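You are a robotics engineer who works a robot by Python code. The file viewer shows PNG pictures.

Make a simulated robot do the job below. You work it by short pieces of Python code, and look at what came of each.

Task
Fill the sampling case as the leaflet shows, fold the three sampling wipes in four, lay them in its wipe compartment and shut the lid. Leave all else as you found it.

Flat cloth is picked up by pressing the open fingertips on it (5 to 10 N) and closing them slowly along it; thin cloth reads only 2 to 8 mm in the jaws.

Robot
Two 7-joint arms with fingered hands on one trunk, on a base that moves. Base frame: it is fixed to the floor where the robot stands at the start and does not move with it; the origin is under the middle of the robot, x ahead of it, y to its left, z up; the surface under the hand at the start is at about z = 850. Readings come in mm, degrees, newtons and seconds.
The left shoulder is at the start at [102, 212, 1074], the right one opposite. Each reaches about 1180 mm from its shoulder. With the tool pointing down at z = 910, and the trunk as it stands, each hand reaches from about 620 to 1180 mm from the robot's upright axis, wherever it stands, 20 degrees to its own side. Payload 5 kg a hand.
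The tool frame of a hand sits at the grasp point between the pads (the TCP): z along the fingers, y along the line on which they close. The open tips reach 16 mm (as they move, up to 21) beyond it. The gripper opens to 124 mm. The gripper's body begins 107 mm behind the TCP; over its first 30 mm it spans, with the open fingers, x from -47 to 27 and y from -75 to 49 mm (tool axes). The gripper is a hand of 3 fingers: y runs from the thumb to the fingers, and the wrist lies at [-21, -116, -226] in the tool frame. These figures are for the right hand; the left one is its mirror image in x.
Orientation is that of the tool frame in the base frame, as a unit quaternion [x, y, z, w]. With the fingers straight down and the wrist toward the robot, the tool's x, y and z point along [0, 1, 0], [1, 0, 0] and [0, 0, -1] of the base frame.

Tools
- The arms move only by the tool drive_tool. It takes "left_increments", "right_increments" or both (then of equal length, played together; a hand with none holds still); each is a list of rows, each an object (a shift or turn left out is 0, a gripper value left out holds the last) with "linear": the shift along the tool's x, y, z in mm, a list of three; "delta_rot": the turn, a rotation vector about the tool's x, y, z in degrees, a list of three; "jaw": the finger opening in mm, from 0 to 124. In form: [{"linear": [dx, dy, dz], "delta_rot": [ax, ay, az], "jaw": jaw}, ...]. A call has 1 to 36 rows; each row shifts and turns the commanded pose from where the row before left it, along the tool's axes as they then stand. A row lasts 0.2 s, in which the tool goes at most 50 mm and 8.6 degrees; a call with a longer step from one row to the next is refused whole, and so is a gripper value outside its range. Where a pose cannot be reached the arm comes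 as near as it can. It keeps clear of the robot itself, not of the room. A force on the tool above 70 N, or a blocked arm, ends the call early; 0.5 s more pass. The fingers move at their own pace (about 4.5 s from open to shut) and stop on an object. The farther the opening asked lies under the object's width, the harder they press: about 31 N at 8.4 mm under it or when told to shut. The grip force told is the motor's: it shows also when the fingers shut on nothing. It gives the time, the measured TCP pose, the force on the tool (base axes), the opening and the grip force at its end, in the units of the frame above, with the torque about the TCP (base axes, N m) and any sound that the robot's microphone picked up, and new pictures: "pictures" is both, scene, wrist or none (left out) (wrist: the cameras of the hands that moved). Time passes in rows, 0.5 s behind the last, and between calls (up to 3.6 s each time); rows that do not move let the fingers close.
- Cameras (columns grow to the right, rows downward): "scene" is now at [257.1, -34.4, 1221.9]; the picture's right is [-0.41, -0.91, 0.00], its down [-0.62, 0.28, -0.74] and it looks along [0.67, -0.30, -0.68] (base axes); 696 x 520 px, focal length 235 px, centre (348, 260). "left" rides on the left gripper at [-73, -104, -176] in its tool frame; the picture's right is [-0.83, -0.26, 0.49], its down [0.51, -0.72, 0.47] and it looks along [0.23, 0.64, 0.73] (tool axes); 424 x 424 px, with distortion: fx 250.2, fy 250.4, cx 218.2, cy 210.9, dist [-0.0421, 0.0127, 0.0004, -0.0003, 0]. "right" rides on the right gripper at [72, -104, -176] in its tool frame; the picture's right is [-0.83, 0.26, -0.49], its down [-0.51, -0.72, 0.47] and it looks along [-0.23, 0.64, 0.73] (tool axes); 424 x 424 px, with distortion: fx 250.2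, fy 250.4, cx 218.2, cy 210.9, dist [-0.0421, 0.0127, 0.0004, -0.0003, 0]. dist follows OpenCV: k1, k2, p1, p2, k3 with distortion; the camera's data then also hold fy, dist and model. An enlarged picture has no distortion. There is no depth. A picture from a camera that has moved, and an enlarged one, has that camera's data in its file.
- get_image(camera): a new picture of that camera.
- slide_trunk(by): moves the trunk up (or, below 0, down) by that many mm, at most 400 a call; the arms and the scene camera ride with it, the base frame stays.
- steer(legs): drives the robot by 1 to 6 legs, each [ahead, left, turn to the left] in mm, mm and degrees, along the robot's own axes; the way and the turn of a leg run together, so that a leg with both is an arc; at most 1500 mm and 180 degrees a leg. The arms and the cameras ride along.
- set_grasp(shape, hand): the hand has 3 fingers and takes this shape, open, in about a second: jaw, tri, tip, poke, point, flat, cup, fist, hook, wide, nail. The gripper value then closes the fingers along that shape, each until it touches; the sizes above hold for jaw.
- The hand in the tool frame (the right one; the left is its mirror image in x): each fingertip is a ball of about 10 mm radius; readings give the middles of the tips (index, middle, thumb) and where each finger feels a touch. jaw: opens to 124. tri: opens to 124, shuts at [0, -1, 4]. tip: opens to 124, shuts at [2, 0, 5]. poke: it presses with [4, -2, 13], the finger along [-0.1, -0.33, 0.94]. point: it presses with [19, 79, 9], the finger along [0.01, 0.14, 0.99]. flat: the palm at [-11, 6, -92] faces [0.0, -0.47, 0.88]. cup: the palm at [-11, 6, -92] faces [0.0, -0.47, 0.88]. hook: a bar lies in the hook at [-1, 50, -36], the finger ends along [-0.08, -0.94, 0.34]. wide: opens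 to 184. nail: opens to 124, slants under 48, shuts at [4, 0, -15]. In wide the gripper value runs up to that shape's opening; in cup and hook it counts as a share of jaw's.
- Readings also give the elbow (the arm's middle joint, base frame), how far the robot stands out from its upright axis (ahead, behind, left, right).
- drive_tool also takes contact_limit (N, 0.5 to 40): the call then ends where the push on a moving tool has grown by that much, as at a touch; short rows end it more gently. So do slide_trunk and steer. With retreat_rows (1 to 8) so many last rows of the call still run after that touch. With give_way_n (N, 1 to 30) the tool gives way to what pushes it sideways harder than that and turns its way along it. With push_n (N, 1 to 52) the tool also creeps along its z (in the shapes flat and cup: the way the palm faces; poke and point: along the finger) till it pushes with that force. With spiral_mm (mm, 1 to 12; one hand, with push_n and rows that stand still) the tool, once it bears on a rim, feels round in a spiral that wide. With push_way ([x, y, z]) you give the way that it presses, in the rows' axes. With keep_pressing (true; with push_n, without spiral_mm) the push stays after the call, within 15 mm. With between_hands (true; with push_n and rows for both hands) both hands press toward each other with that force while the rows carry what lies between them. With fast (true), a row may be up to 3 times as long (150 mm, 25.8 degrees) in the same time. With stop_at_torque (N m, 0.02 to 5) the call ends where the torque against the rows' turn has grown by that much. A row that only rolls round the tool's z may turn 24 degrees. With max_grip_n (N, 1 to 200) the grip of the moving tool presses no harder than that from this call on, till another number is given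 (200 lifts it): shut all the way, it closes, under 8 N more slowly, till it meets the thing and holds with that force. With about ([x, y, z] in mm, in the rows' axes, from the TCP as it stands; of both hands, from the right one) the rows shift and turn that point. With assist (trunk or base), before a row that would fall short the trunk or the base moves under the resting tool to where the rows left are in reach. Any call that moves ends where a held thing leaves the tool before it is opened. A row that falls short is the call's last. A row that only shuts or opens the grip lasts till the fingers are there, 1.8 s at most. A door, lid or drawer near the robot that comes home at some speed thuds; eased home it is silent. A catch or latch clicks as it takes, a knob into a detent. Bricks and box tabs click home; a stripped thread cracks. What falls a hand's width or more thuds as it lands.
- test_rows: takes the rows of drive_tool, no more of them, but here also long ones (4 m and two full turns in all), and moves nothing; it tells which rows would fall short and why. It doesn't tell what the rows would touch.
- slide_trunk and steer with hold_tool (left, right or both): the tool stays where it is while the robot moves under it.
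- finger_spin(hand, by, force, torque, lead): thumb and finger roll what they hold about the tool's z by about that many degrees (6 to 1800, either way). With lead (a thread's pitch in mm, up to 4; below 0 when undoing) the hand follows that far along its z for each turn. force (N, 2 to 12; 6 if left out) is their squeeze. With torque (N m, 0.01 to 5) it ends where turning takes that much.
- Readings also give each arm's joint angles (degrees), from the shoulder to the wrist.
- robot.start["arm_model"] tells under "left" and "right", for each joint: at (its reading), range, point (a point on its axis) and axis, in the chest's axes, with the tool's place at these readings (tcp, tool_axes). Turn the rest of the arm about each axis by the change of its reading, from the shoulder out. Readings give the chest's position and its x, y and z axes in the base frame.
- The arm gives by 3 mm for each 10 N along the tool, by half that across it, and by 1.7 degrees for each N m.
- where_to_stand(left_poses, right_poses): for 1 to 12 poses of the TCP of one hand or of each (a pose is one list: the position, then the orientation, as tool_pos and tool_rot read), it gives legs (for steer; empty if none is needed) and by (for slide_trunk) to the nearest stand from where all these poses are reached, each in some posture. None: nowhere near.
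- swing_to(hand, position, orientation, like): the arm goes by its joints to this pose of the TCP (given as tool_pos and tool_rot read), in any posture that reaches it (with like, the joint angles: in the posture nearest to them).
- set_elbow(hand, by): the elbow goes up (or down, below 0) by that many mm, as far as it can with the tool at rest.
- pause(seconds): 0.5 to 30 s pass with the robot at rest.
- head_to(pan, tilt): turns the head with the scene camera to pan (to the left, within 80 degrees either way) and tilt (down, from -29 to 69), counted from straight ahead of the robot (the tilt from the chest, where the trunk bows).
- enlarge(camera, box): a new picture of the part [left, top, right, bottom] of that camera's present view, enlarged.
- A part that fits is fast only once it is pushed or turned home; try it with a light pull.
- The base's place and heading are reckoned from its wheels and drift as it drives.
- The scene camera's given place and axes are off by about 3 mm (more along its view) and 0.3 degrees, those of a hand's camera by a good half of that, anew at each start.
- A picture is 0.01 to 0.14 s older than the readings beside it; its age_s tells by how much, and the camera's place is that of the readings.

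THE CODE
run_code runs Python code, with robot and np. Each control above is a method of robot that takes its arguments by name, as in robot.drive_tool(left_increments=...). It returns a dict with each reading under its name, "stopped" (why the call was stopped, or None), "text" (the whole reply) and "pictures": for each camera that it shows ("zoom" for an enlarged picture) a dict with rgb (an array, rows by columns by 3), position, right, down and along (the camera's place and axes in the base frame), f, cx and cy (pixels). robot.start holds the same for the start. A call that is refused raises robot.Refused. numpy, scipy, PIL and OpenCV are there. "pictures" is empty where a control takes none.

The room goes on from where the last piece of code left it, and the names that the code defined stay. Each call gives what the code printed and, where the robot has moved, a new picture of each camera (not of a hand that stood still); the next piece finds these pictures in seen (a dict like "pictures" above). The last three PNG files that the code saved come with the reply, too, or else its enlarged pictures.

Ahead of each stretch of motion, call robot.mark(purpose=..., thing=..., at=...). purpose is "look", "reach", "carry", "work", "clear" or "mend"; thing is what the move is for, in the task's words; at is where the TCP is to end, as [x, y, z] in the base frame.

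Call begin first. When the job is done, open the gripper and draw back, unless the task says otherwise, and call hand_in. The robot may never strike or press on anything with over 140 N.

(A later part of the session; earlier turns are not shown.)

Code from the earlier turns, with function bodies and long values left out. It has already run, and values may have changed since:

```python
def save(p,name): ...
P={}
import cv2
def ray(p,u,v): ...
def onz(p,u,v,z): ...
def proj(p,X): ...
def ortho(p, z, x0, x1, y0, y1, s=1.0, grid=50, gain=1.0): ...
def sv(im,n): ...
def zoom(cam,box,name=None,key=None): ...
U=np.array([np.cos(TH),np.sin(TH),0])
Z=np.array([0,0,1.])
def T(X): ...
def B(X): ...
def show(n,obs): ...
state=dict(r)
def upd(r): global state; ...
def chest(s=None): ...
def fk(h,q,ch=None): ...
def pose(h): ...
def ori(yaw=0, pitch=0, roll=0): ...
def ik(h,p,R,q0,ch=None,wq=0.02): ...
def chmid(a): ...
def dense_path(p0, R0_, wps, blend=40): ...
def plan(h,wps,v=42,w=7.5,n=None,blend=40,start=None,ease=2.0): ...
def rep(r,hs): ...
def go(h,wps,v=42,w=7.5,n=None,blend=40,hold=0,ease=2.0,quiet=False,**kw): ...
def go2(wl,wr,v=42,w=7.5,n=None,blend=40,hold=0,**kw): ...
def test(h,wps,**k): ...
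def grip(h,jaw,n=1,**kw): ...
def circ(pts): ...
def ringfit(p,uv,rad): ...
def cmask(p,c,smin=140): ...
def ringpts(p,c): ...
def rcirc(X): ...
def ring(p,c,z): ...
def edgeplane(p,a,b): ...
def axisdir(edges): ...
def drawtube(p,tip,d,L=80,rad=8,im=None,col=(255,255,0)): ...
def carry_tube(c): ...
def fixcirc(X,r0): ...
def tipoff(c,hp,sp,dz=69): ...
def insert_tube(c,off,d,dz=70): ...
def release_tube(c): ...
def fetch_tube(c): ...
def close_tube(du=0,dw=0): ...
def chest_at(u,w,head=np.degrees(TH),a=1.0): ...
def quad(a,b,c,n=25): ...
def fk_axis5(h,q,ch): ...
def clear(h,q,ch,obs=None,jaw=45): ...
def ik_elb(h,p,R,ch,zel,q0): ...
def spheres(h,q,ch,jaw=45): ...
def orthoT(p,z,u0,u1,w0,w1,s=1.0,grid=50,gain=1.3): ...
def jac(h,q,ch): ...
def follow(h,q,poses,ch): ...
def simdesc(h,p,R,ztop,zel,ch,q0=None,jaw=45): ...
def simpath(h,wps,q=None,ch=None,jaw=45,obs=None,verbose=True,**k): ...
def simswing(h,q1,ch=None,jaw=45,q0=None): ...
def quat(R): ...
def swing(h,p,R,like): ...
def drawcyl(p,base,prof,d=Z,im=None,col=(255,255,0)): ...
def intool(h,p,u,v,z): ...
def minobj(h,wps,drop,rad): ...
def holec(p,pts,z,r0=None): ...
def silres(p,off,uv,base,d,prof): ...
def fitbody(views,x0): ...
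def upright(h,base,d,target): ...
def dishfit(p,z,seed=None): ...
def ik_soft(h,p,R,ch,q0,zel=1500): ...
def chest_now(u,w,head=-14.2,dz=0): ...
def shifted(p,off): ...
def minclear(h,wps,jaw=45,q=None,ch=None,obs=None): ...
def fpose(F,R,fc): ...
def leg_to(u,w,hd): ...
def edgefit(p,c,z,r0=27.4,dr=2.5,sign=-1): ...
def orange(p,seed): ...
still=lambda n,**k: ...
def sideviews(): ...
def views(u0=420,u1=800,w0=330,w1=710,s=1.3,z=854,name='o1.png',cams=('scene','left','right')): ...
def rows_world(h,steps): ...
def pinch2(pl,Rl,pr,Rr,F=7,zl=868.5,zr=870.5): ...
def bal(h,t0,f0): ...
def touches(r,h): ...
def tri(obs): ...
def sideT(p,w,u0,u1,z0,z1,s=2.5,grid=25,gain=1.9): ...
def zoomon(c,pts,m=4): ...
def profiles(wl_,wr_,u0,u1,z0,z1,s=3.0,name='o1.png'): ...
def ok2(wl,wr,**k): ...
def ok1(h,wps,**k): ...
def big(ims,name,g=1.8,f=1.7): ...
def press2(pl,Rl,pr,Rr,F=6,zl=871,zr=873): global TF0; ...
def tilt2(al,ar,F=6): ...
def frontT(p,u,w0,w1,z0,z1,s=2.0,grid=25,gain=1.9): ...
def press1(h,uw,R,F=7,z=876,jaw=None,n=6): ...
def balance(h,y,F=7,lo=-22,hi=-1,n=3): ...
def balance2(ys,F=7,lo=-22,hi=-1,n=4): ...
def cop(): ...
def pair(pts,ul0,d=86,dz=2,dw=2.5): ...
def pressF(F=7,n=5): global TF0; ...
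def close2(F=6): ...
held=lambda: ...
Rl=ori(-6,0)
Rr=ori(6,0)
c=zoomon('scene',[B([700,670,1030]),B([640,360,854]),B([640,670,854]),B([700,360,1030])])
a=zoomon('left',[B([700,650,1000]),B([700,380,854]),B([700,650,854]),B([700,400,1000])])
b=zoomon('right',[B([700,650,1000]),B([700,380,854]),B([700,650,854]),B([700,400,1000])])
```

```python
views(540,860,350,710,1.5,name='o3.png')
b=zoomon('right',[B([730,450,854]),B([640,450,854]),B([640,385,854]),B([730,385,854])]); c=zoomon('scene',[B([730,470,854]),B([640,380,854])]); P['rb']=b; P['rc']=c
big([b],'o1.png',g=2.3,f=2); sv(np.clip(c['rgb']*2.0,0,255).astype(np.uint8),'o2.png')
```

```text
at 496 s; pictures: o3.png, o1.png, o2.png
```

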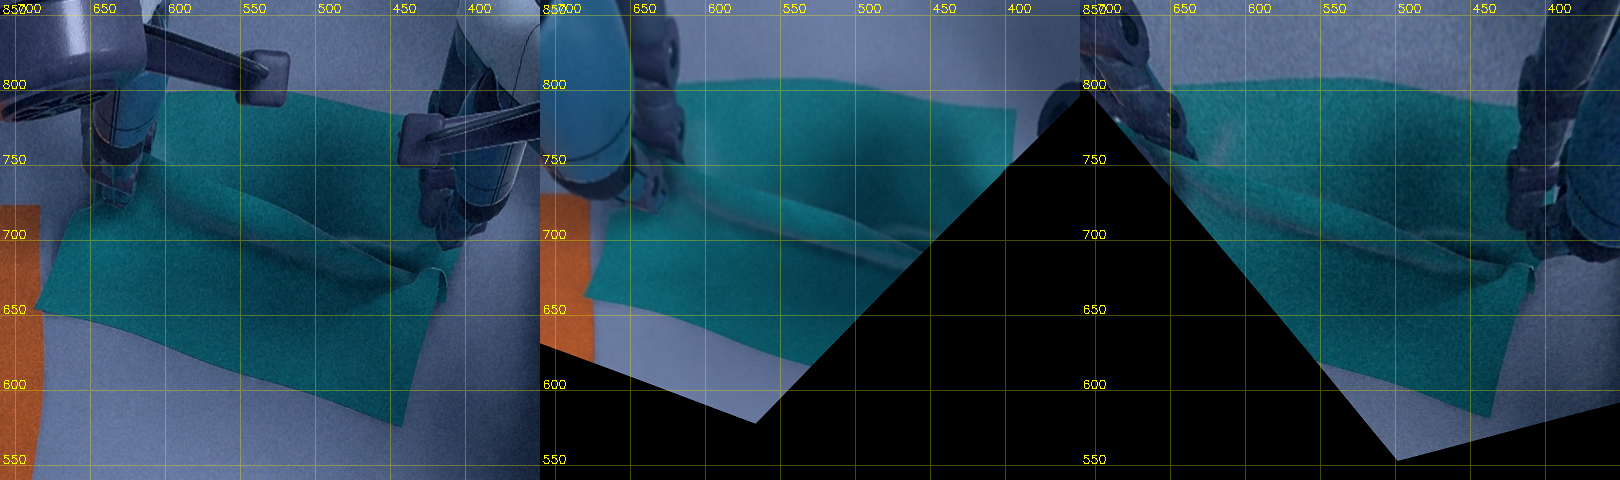

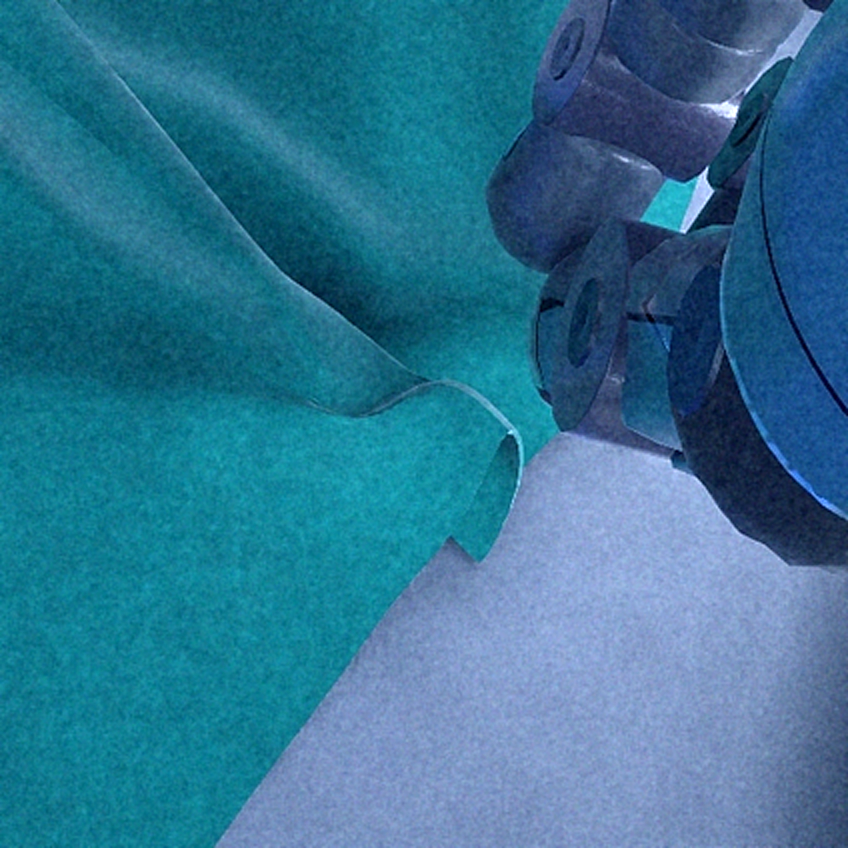

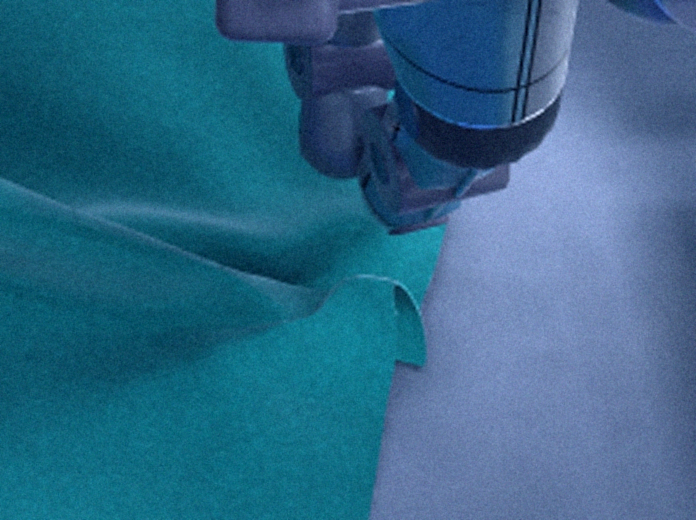

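```python
robot.mark(purpose='mend',thing='green sampling wipe (missed right pinch)',at=B([690,446,868]).tolist())
Rl=ori(-13,0); Rr=ori(-1,0.2)
wl=[(B([720,626,893]),Rl)]; wr=[(B([690,444,897]),Rr,50,6),(B([689,446,872]),Rr)]
if ok2(wl,wr,v=8):
    go2(wl,wr,v=8,w=2,n=10,hold=1)
    TF0['right']=(np.array(state['right_torque']),np.array(state['right_wrist_force']))
    r=upd(robot.drive_tool(right_increments=still(6),push_n=6)); rep(r,['right']); print(bal('right',*TF0['right']),touches(r,'right'),state['right_fingertips'])
    b=zoomon('right',[B([730,490,854]),B([640,490,854]),B([640,405,854]),B([730,405,854])]); big([b],'o1.png',g=2.3,f=2)
```

```text
left T [719.4 625.7 893.3] F(T) [ 0.  -0.1  0.2] grip 0.0 25.0 q [ 74.  36. -85. 108.  31. -69.  67.] elb [ 452. 1084. 1166.]
right T [688.7 445.3 871.9] F(T) [ 0.1  0.  -0.1] grip 51.0 0.0 q [ 69.  53. -84. 116.  27. -67.  76.] elb [ 353.   52. 1187.]
   | left joints allow a turn about the tool's z of: [220.0, -110.0]
   | right joints allow a turn about the tool's z of: [50.0, -230.0]
right T [688.7 445.9 867.3] F(T) [-0.1 -0.   7.3] grip 49.9 0.1 q [ 68.  52. -84. 115.  26. -67.  76.] elb [ 353.   53. 1185.]
   | left_mean force: [0.01, -0.2, 0.07]
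   | right_mean force: [-0.02, -0.18, 4.01]
   | right_touch: [-, -, [5.0, -41.0, 15.7]]
   | right joints allow a turn about the tool's z of: [50.0, -230.0]
(array([ -0.7, -38.6]), array([-0. , -0.2, -7.4])) [None, None, [5.0, -41.0, 15.7]] [[8.4, 34.8, 4.9], [-14.9, 33.9, 4.9], [0.1, -35.9, 4.6]]
at 501 s; pictures: scene, right, left, o1.png
```

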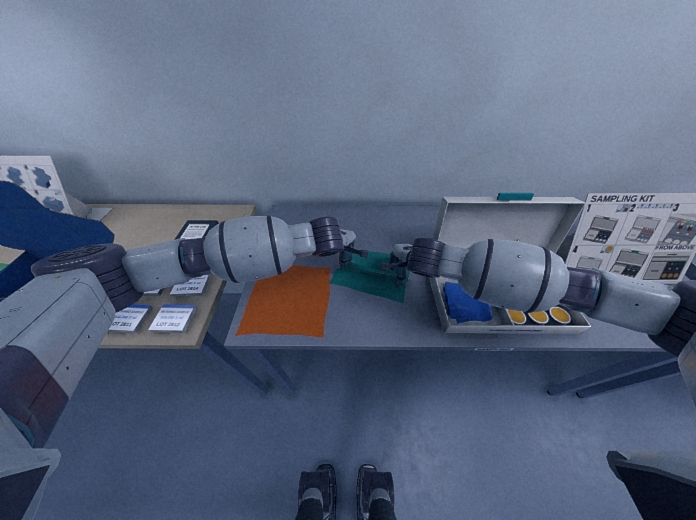

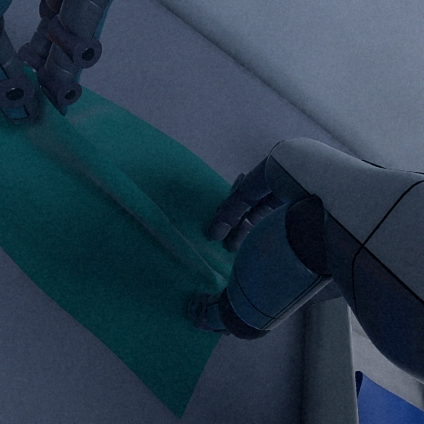

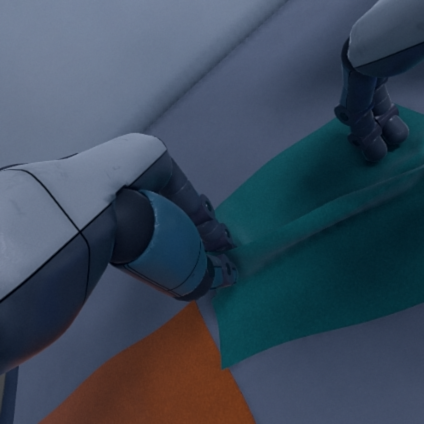

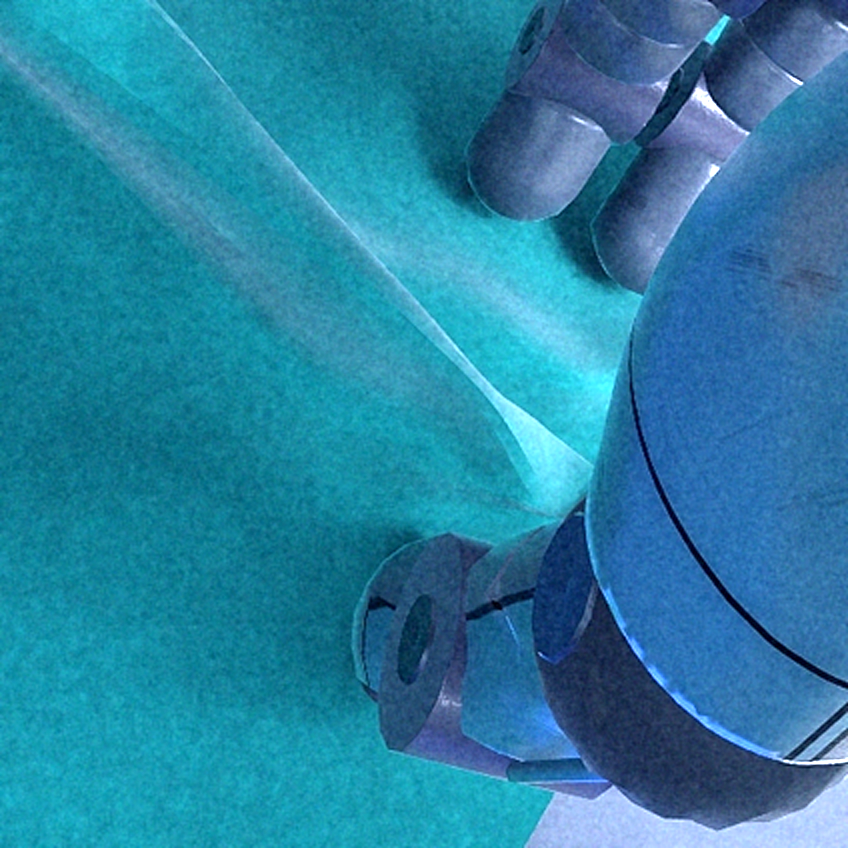

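```python
robot.mark(purpose='work',thing='green sampling wipe (first fold)',at=B([705,521,1000]).tolist())
r=upd(robot.drive_tool(right_increments=[{'delta_rot':[0.5,0,0]},{'jaw':0.0}]+still(2),push_n=6,max_grip_n=25)); rep(r,['right']); print(state['right_fingertips'])
go('right',[(B([690,445,900]),None)],v=16)
Rl=ori(-8,0); Rr=ori(8,0)
if held():
    go2([(B([706,612,985]),Rl)],[(B([704,430,990]),Rr)],v=28,hold=2)
c=zoomon('scene',[B([700,670,1030]),B([640,360,854]),B([640,670,854]),B([700,360,1030])]); sv(np.clip(c['rgb']*1.7,0,255).astype(np.uint8),'o2.png'); P['hang']=c
a=zoomon('left',[B([700,650,1000]),B([700,380,854]),B([700,650,854]),B([700,400,1000])]); b=zoomon('right',[B([700,650,1000]),B([700,380,854]),B([700,650,854]),B([700,400,1000])]); big([a,b],'o1.png'); P['hl']=a; P['hr']=b
```

```text
right T [688.6 446.3 867.7] F(T) [-0.5  0.2  6.4] grip 0.0 24.9 q [ 69.  52. -84. 115.  27. -68.  75.] elb [ 356.   54. 1185.]
   | left_mean force: [-0.05, -0.4, 0.06]
   | right_mean force: [0.75, -0.18, 5.55]
   | right_touch: [-, -, [3.1, -18.0, 17.3]]
   | right joints allow a turn about the tool's z of: [50.0, -230.0]
[[9.5, 5.8, 4.8], [-15.8, 5.3, 5.8], [-0.2, -13.0, 4.1]]
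right T [690.3 444.1 897.6] F(T) [ 0.8  0.2 -0.3] grip 0.0 25.0 q [ 70.  53. -82. 117.  30. -70.  74.] elb [ 355.   48. 1196.]
   | right joints allow a turn about the tool's z of: [100.0, -230.0]
left T [705.6 612.  985.3] F(T) [-0.2 -0.4  0. ] grip 0.0 25.0 q [ 78.  35. -81. 115.  35. -81.  72.] elb [ 470. 1076. 1197.]
right T [703.9 430.2 989.1] F(T) [ 0.2 -0.3 -0.5] grip 0.0 25.1 q [ 78.  58. -80. 120.  42. -66.  61.] elb [ 348.   24. 1245.]
   | left_mean force: [-0.49, -0.11, 0.11]
   | right_mean force: [0.07, -0.26, -0.36]
   | left joints allow a turn about the tool's z of: [230.0, -100.0]
   | right joints allow a turn about the tool's z of: [110.0, -220.0]
at 508 s; pictures: scene, right, left, o2.png, o1.png
```

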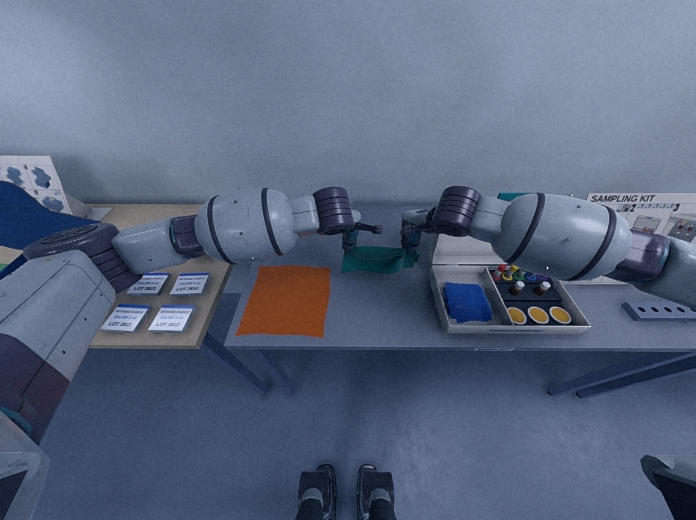

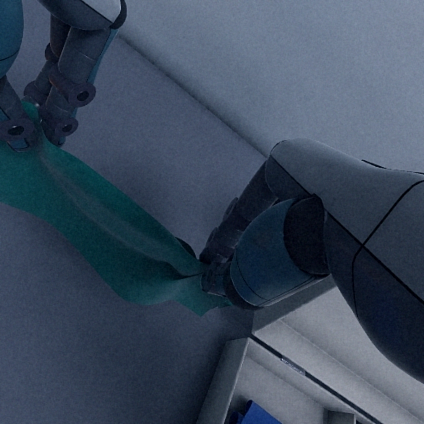

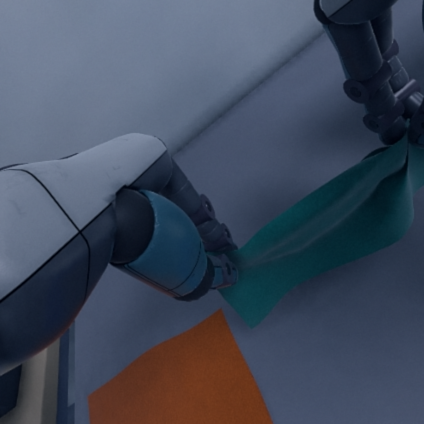

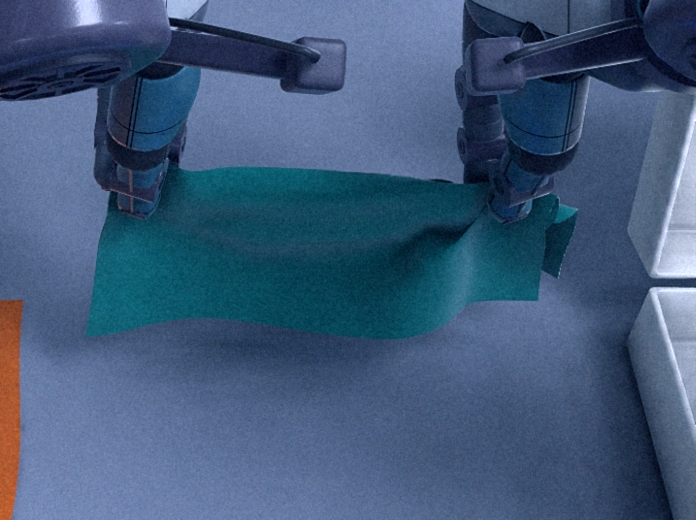

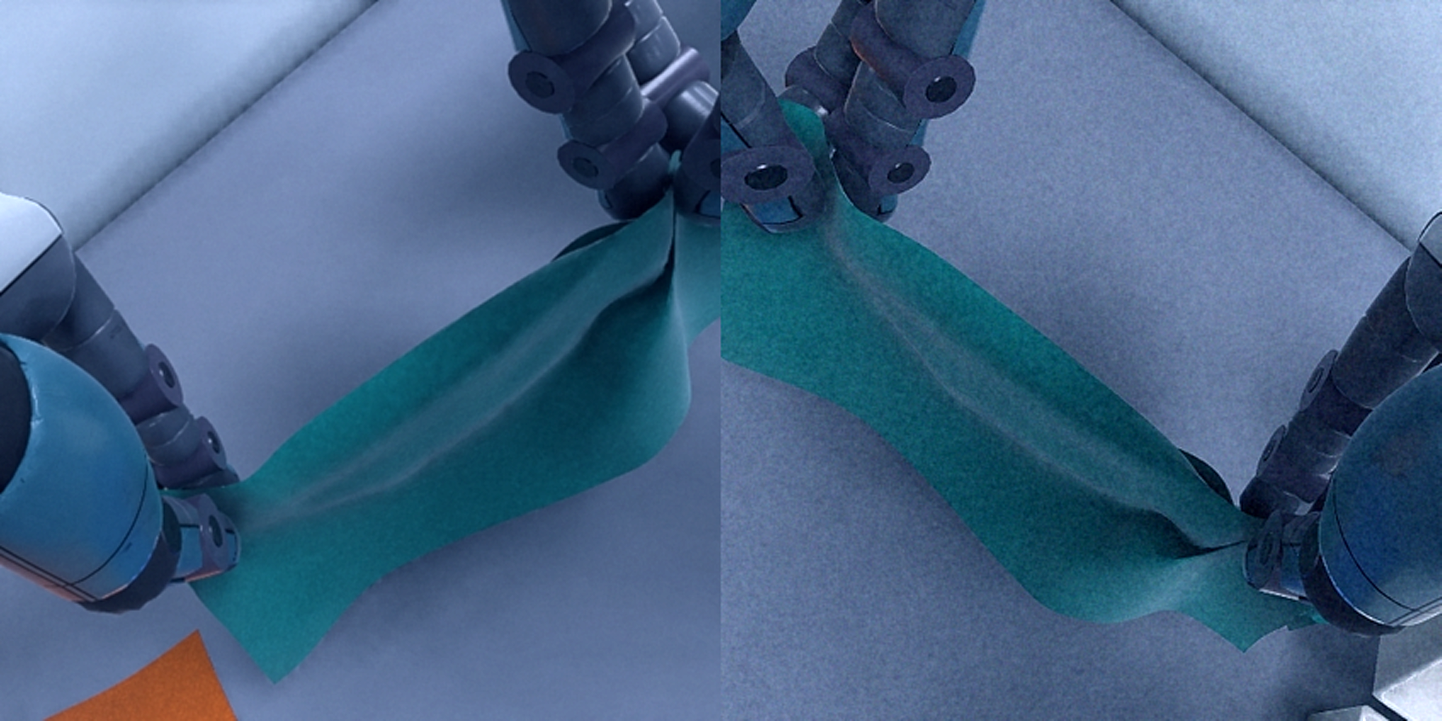

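```python
s=P['hang']
print('near-left',tri([(P['hl'],(275/1.7,683/1.7)),(s,(87,335))]))
print('near-right',tri([(P['hr'],(523/1.7,652/1.7)),(s,(538,300))]))
print('flute',tri([(P['hr'],(355/1.7,620/1.7)),(P['hl'],(660/1.7,455/1.7)),(s,(405,338))]))
print('far-right',tri([(P['hr'],(567/1.7,630/1.7)),(s,(557,278))]))
```

```text
near-left (array([679., 644., 879.]), [0.5, 0.5])
near-right (array([690., 396., 895.]), [2.2, 2.2])
flute (array([665., 468., 894.]), [4.5, 1.5, 5.9])
far-right (array([714., 378., 886.]), [3.3, 3.3])
at 508 s; pictures: none, as the robot has not moved
```

```python
wl=[(B([692,610,950]),Rl,None,14),(B([645,608,940]),Rl,None,20),(B([580,607,886]),Rl)]
wr=[(B([690,428,945]),Rr,None,14),(B([645,426,936]),Rr,None,20),(B([582,425,887]),Rr)]
go2(wl,wr,v=22,hold=1)
views(500,760,340,700,1.6,name='o3.png')
a=zoomon('left',[B([700,650,854]),B([700,380,854]),B([540,650,854]),B([580,400,900])]); b=zoomon('right',[B([700,650,854]),B([700,380,854]),B([540,380,854]),B([580,620,900])]); big([a,b],'o1.png')
```

```text
left T [579.8 606.4 887. ] F(T) [ 0.1 -0.2  0.3] grip 0.0 24.1 q [ 68.  36. -89. 125.  20. -84.  83.] elb [ 430. 1085. 1132.]
right T [582.1 424.2 887.5] F(T) [ 0.4 -0.2  0.1] grip 0.0 24.9 q [ 65.  64. -85. 130.  24. -64.  72.] elb [ 282.   -2. 1213.]
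   | left joints allow a turn about the tool's z of: [250.0, -40.0]
   | right joints allow a turn about the tool's z of: [100.0, -240.0]
at 515 s; pictures: scene, right, left, o3.png, o1.png
```

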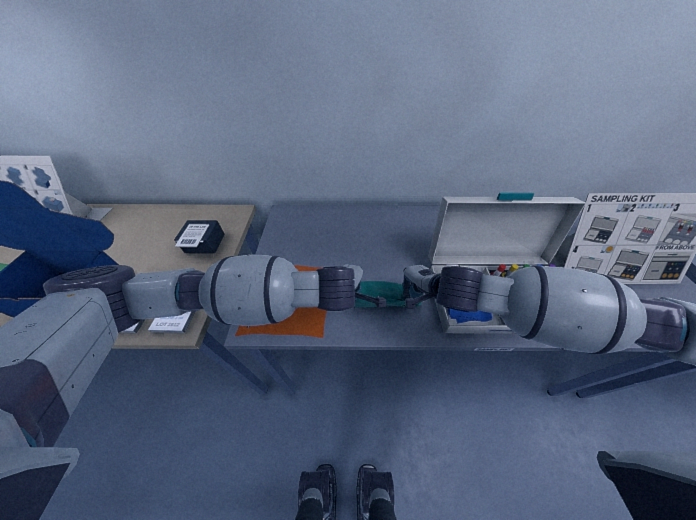

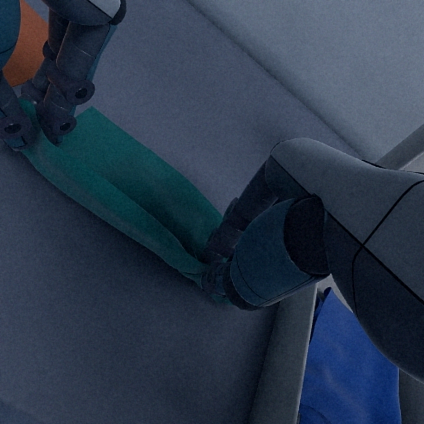

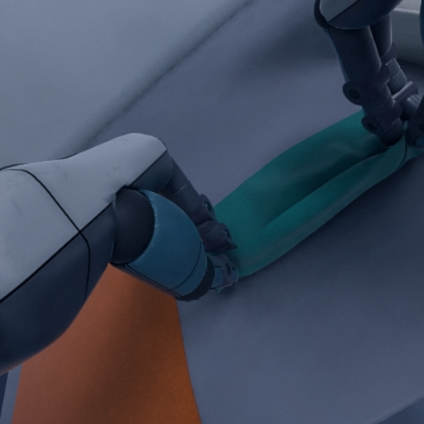

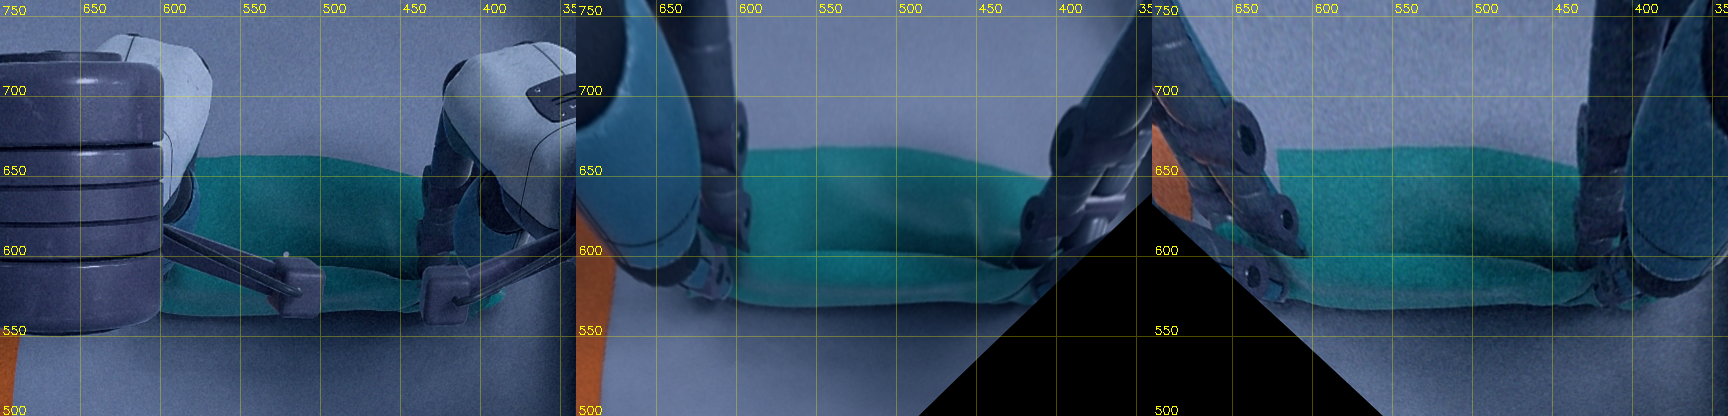

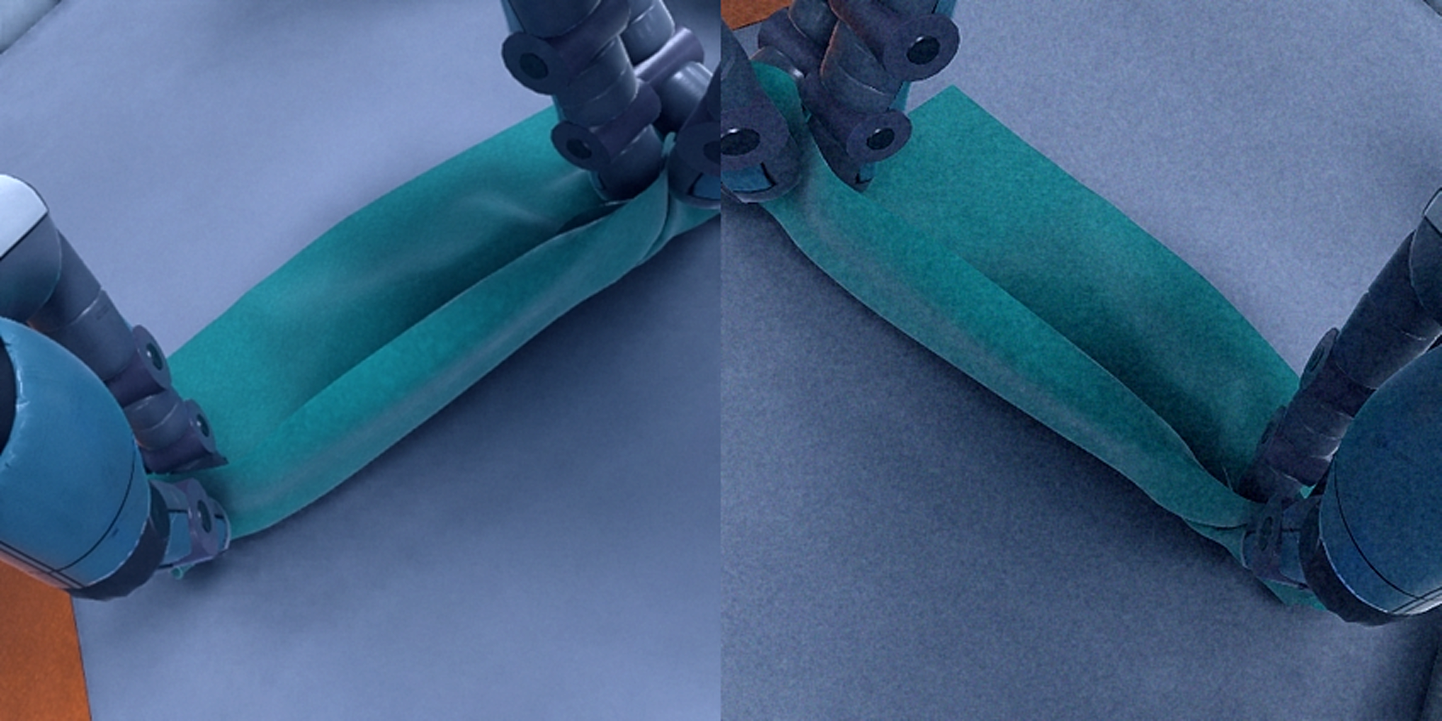

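```python
robot.mark(purpose='clear',thing='green sampling wipe (lay the fold over and let go)',at=B([520,515,905]).tolist())
st=[(-3,-1,34),(-5,-2,None),(-7,-2,None),(-9,-1,None),(-10,-1,None),(-10,0,None),(-10,0,None),(-9,0,None),(-6,5,None),(-3,10,None),(0,10,None)]
steps=[(U*a+Z*b,j) for a,b,j in st]
r=upd(robot.drive_tool(left_increments=rows_world('left',steps),right_increments=rows_world('right',steps))); rep(r,['left','right'])
views(470,730,340,700,1.6,name='o3.png')
a=zoomon('left',[B([680,650,854]),B([680,380,854]),B([510,650,854]),B([520,400,900])]); b=zoomon('right',[B([680,650,854]),B([680,380,854]),B([510,380,854]),B([520,620,900])]); big([a,b],'o1.png')
```

```text
left T [508.  605.6 904.9] F(T) [-0.1 -0.2  0.3] grip 34.8 0.1 q [ 66.  36. -91. 134.  17. -92.  87.] elb [ 421. 1085. 1120.]
right T [509.4 424.5 904.7] F(T) [-0.   0.1 -0.1] grip 33.7 0.1 q [ 62.  68. -86. 140.  19. -68.  76.] elb [ 249.  -20. 1224.]
   | left joints allow a turn about the tool's z of: [270.0, -30.0]
   | right joints allow a turn about the tool's z of: [90.0, -260.0]
at 517 s; pictures: scene, right, left, o3.png, o1.png
```

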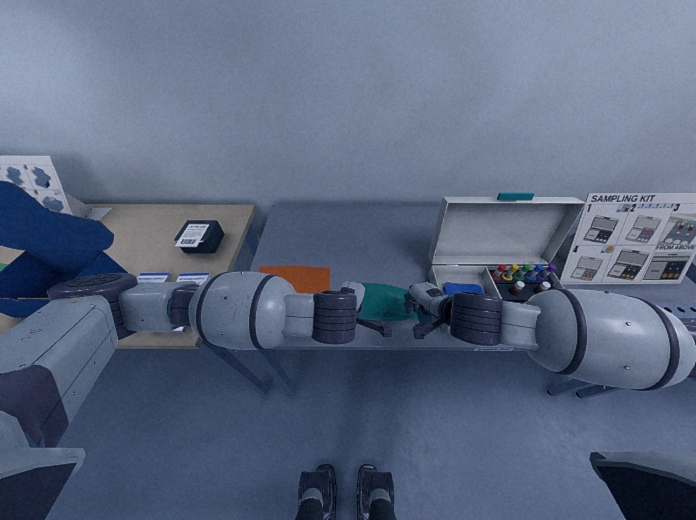

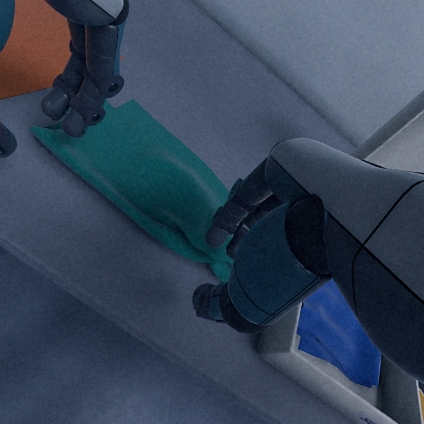

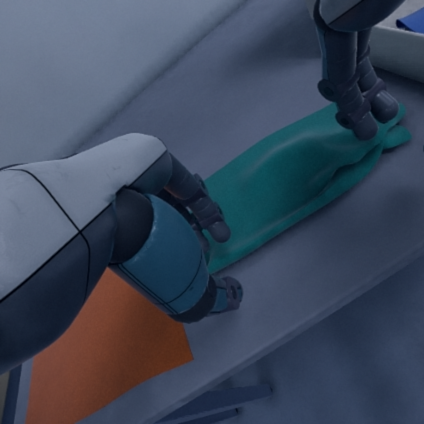

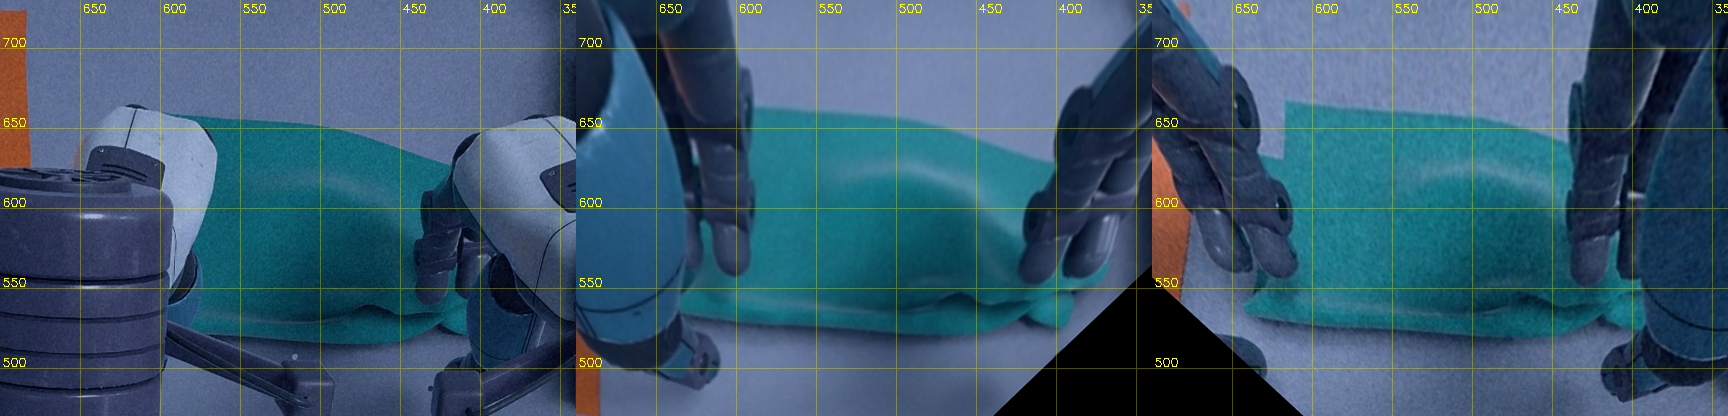

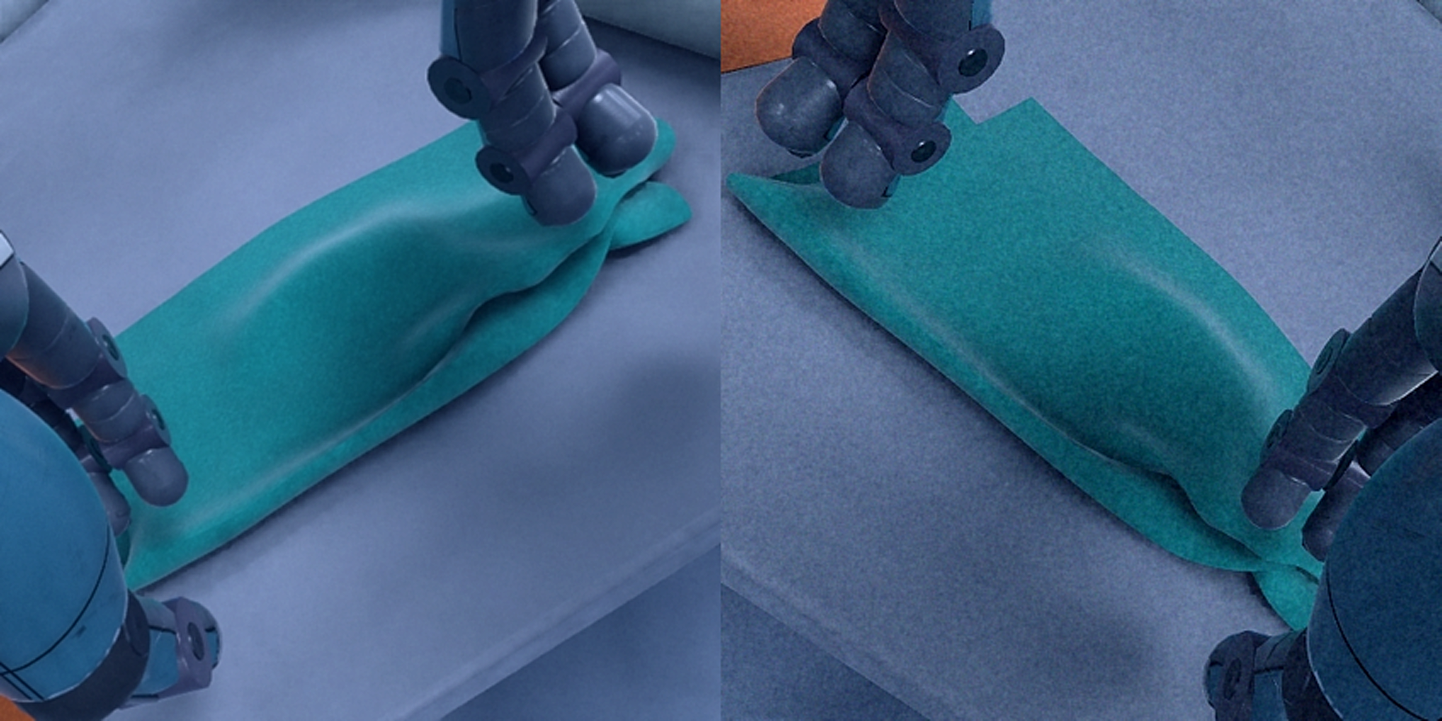

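```python
RR=ori(85,0.1); RL=ori(-95,0.1)
wl=[(B([590,600,925]),ori(-45,0),46,30),(B([640,505,915]),RL)]
wr=[(B([520,440,925]),ori(55,0),46,30),(B([548,512,915]),RR)]
if ok2(wl,wr,v=30,w=8):
    robot.mark(purpose='reach',thing='green sampling wipe (middle of the strip, second fold)',at=B([594,508,915]).tolist())
    go2(wl,wr,v=30,w=8)
    views(480,720,330,690,1.6,name='o3.png')
    c=zoomon('scene',[B([680,670,900]),B([500,350,854])]); sv(np.clip(c['rgb']*1.7,0,255).astype(np.uint8),'o2.png')
```

```text
left T [640.2 506.7 915.9] F(T) [-0.1  0.1  0.1] grip 45.1 0.0 q [  89.   27. -100.   98.   95.  -43.  -31.] elb [ 518. 1020. 1253.]
right T [548.7 511.9 916.1] F(T) [0.4 0.  0.5] grip 45.1 0.1 q [ 84.  58. -98. 120.  87. -42. -29.] elb [ 353.   24. 1265.]
   | left joints allow a turn about the tool's z of: [160.0, -80.0]
   | right joints allow a turn about the tool's z of: [160.0, -80.0]
at 520 s; pictures: scene, right, left, o3.png, o2.png
```

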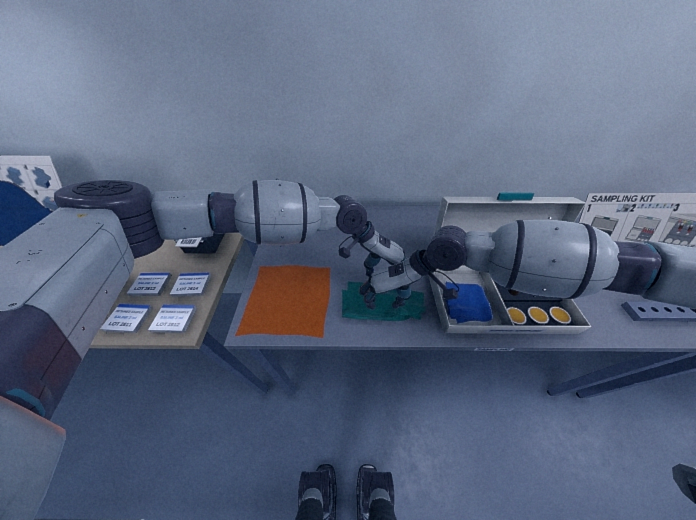

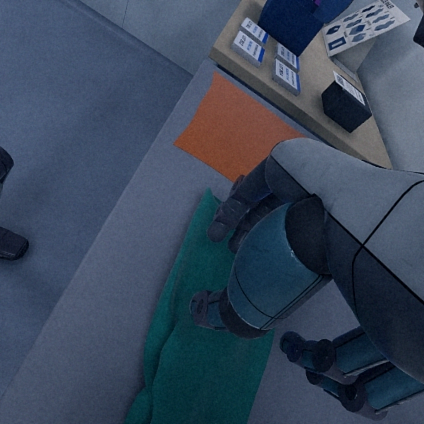

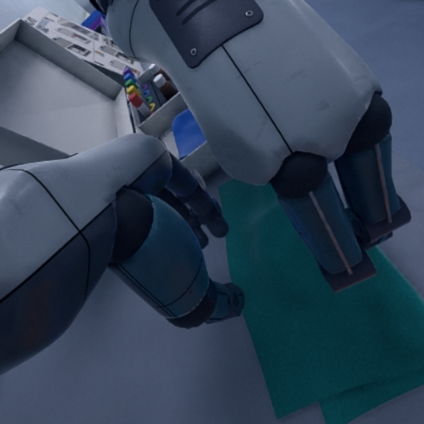

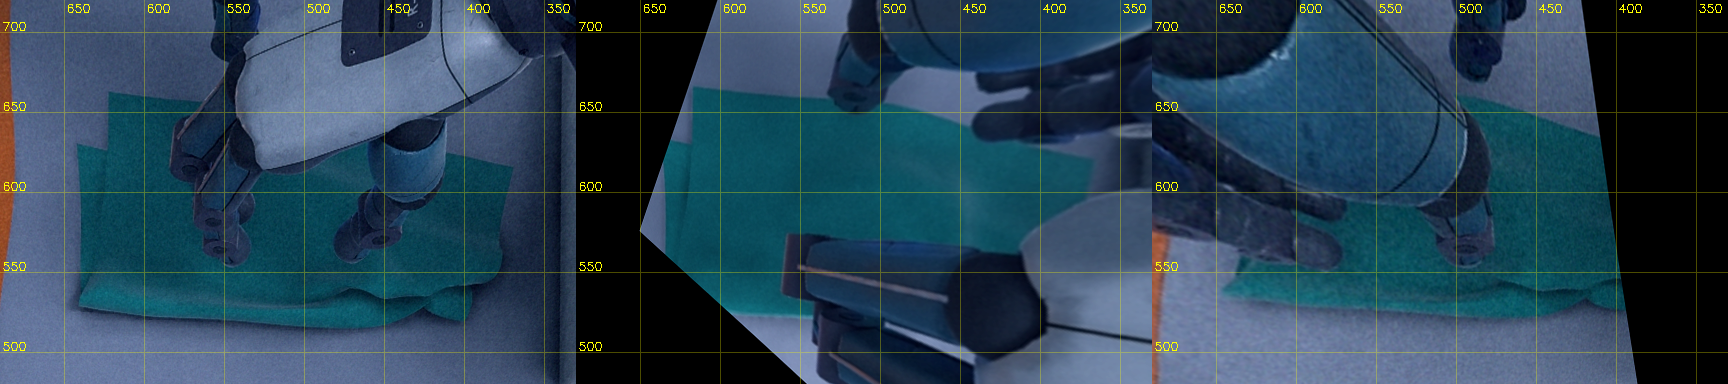

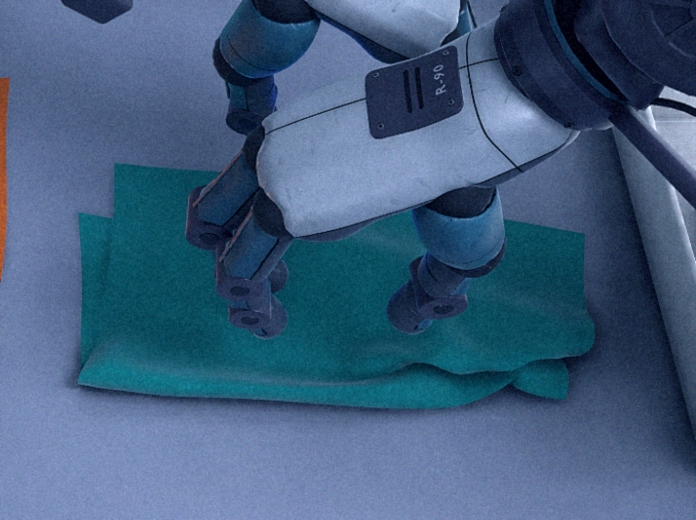

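```python
def enh(p,g=3.0):
    a=p['rgb'].astype(float); m=np.median(a.reshape(-1,3),0); return np.clip((a-m)*g+128,0,255).astype(np.uint8)
c1=zoomon('scene',[B([660,480,854]),B([510,360,854])]); c2=zoomon('scene',[B([675,660,854]),B([510,540,854])])
sv(np.hstack([enh(c2),enh(c1)]),'o1.png')
l=zoomon('left',[B([670,480,854]),B([570,360,854])]); r_=zoomon('right',[B([670,500,854]),B([510,400,854])])
sv(cv2.resize(np.hstack([enh(l),enh(r_)]),None,fx=1.7,fy=1.7),'o2.png')
```

```text
at 520 s; pictures: o1.png, o2.png
```

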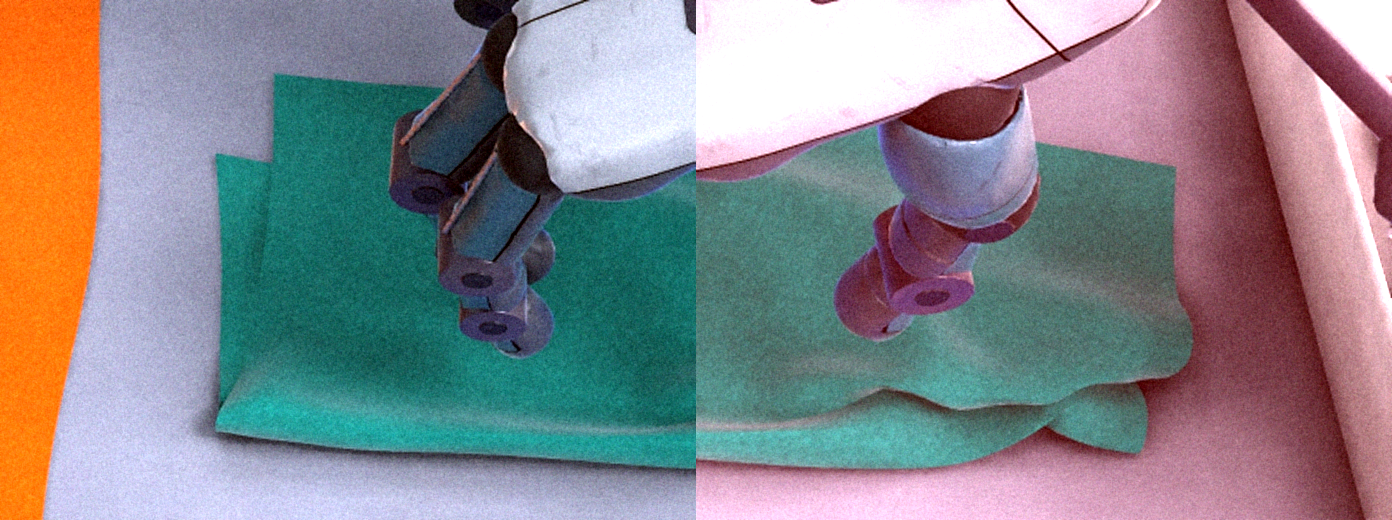

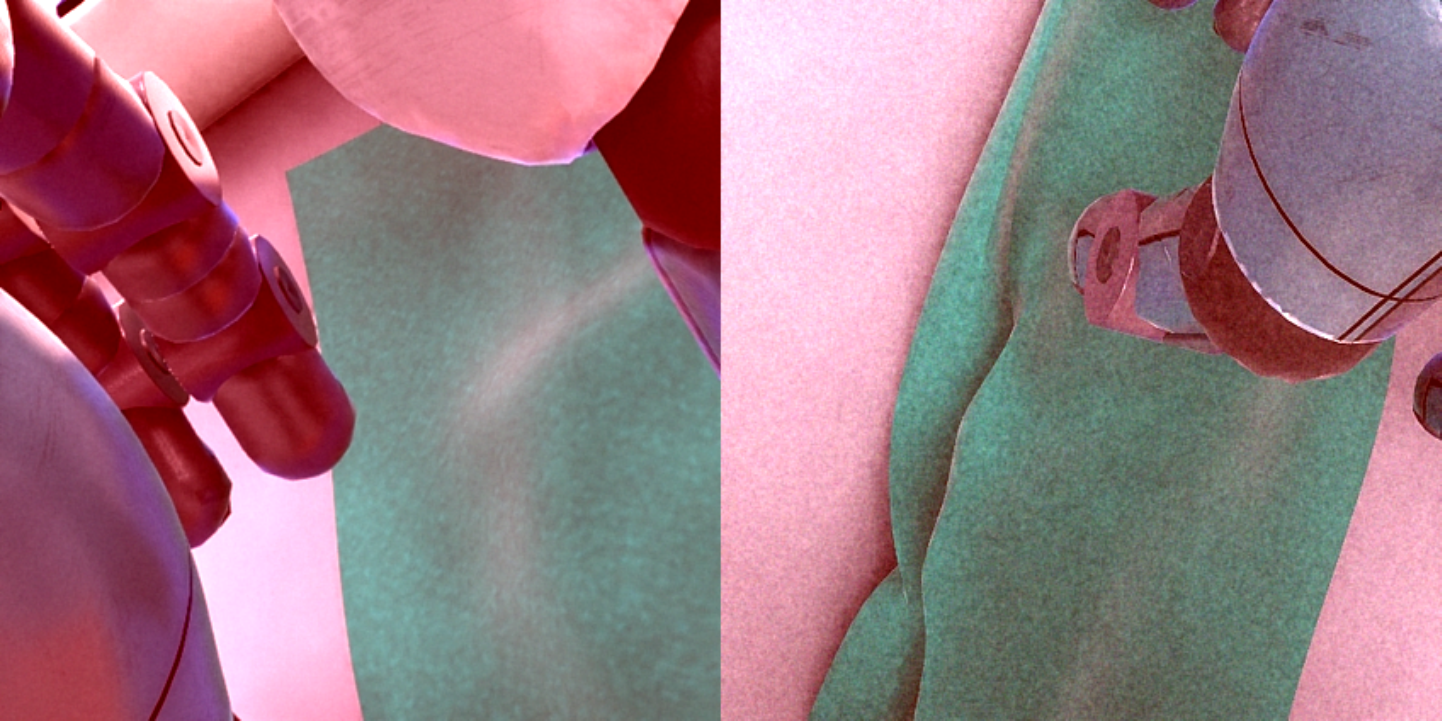

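```python
RR=ori(85,0.15); RL=ori(-95,0.15)
wl=[(B([627,498,890]),RL,48,8),(B([626,497,873]),RL)]; wr=[(B([542,512,892]),RR,48,8),(B([542,512.5,875]),RR)]
if ok2(wl,wr,v=14):
    go2(wl,wr,v=14,hold=1)
    pressF(6,7)
    c=zoomon('scene',[B([680,670,900]),B([500,350,854])]); sv(np.clip(c['rgb']*1.7,0,255).astype(np.uint8),'o2.png')
```

```text
left T [626.6 496.4 872.5] F(T) [0.2 0.  0.4] grip 47.5 0.0 q [  86.   26. -102.   97.   91.  -39.  -30.] elb [ 516. 1010. 1231.]
right T [541.9 513.4 875.1] F(T) [ 0.2 -0.1  0.3] grip 47.7 0.0 q [ 80.  57. -98. 119.  84. -38. -30.] elb [ 351.   27. 1245.]
   | left joints allow a turn about the tool's z of: [150.0, -80.0]
   | right joints allow a turn about the tool's z of: [160.0, -70.0]
left [626.8 495.6 865.4] (array([ -0.9, -38.3]), array([-0. ,  0.7, -8.2])) [None, None, [-5.2, -39.2, 15.4]] 47.5
right [541.6 513.2 867.5] (array([ -3.7, -16.2]), array([-0.6,  0.2, -5.5])) None 48.4
at 524 s; pictures: scene, right, left, o2.png
```

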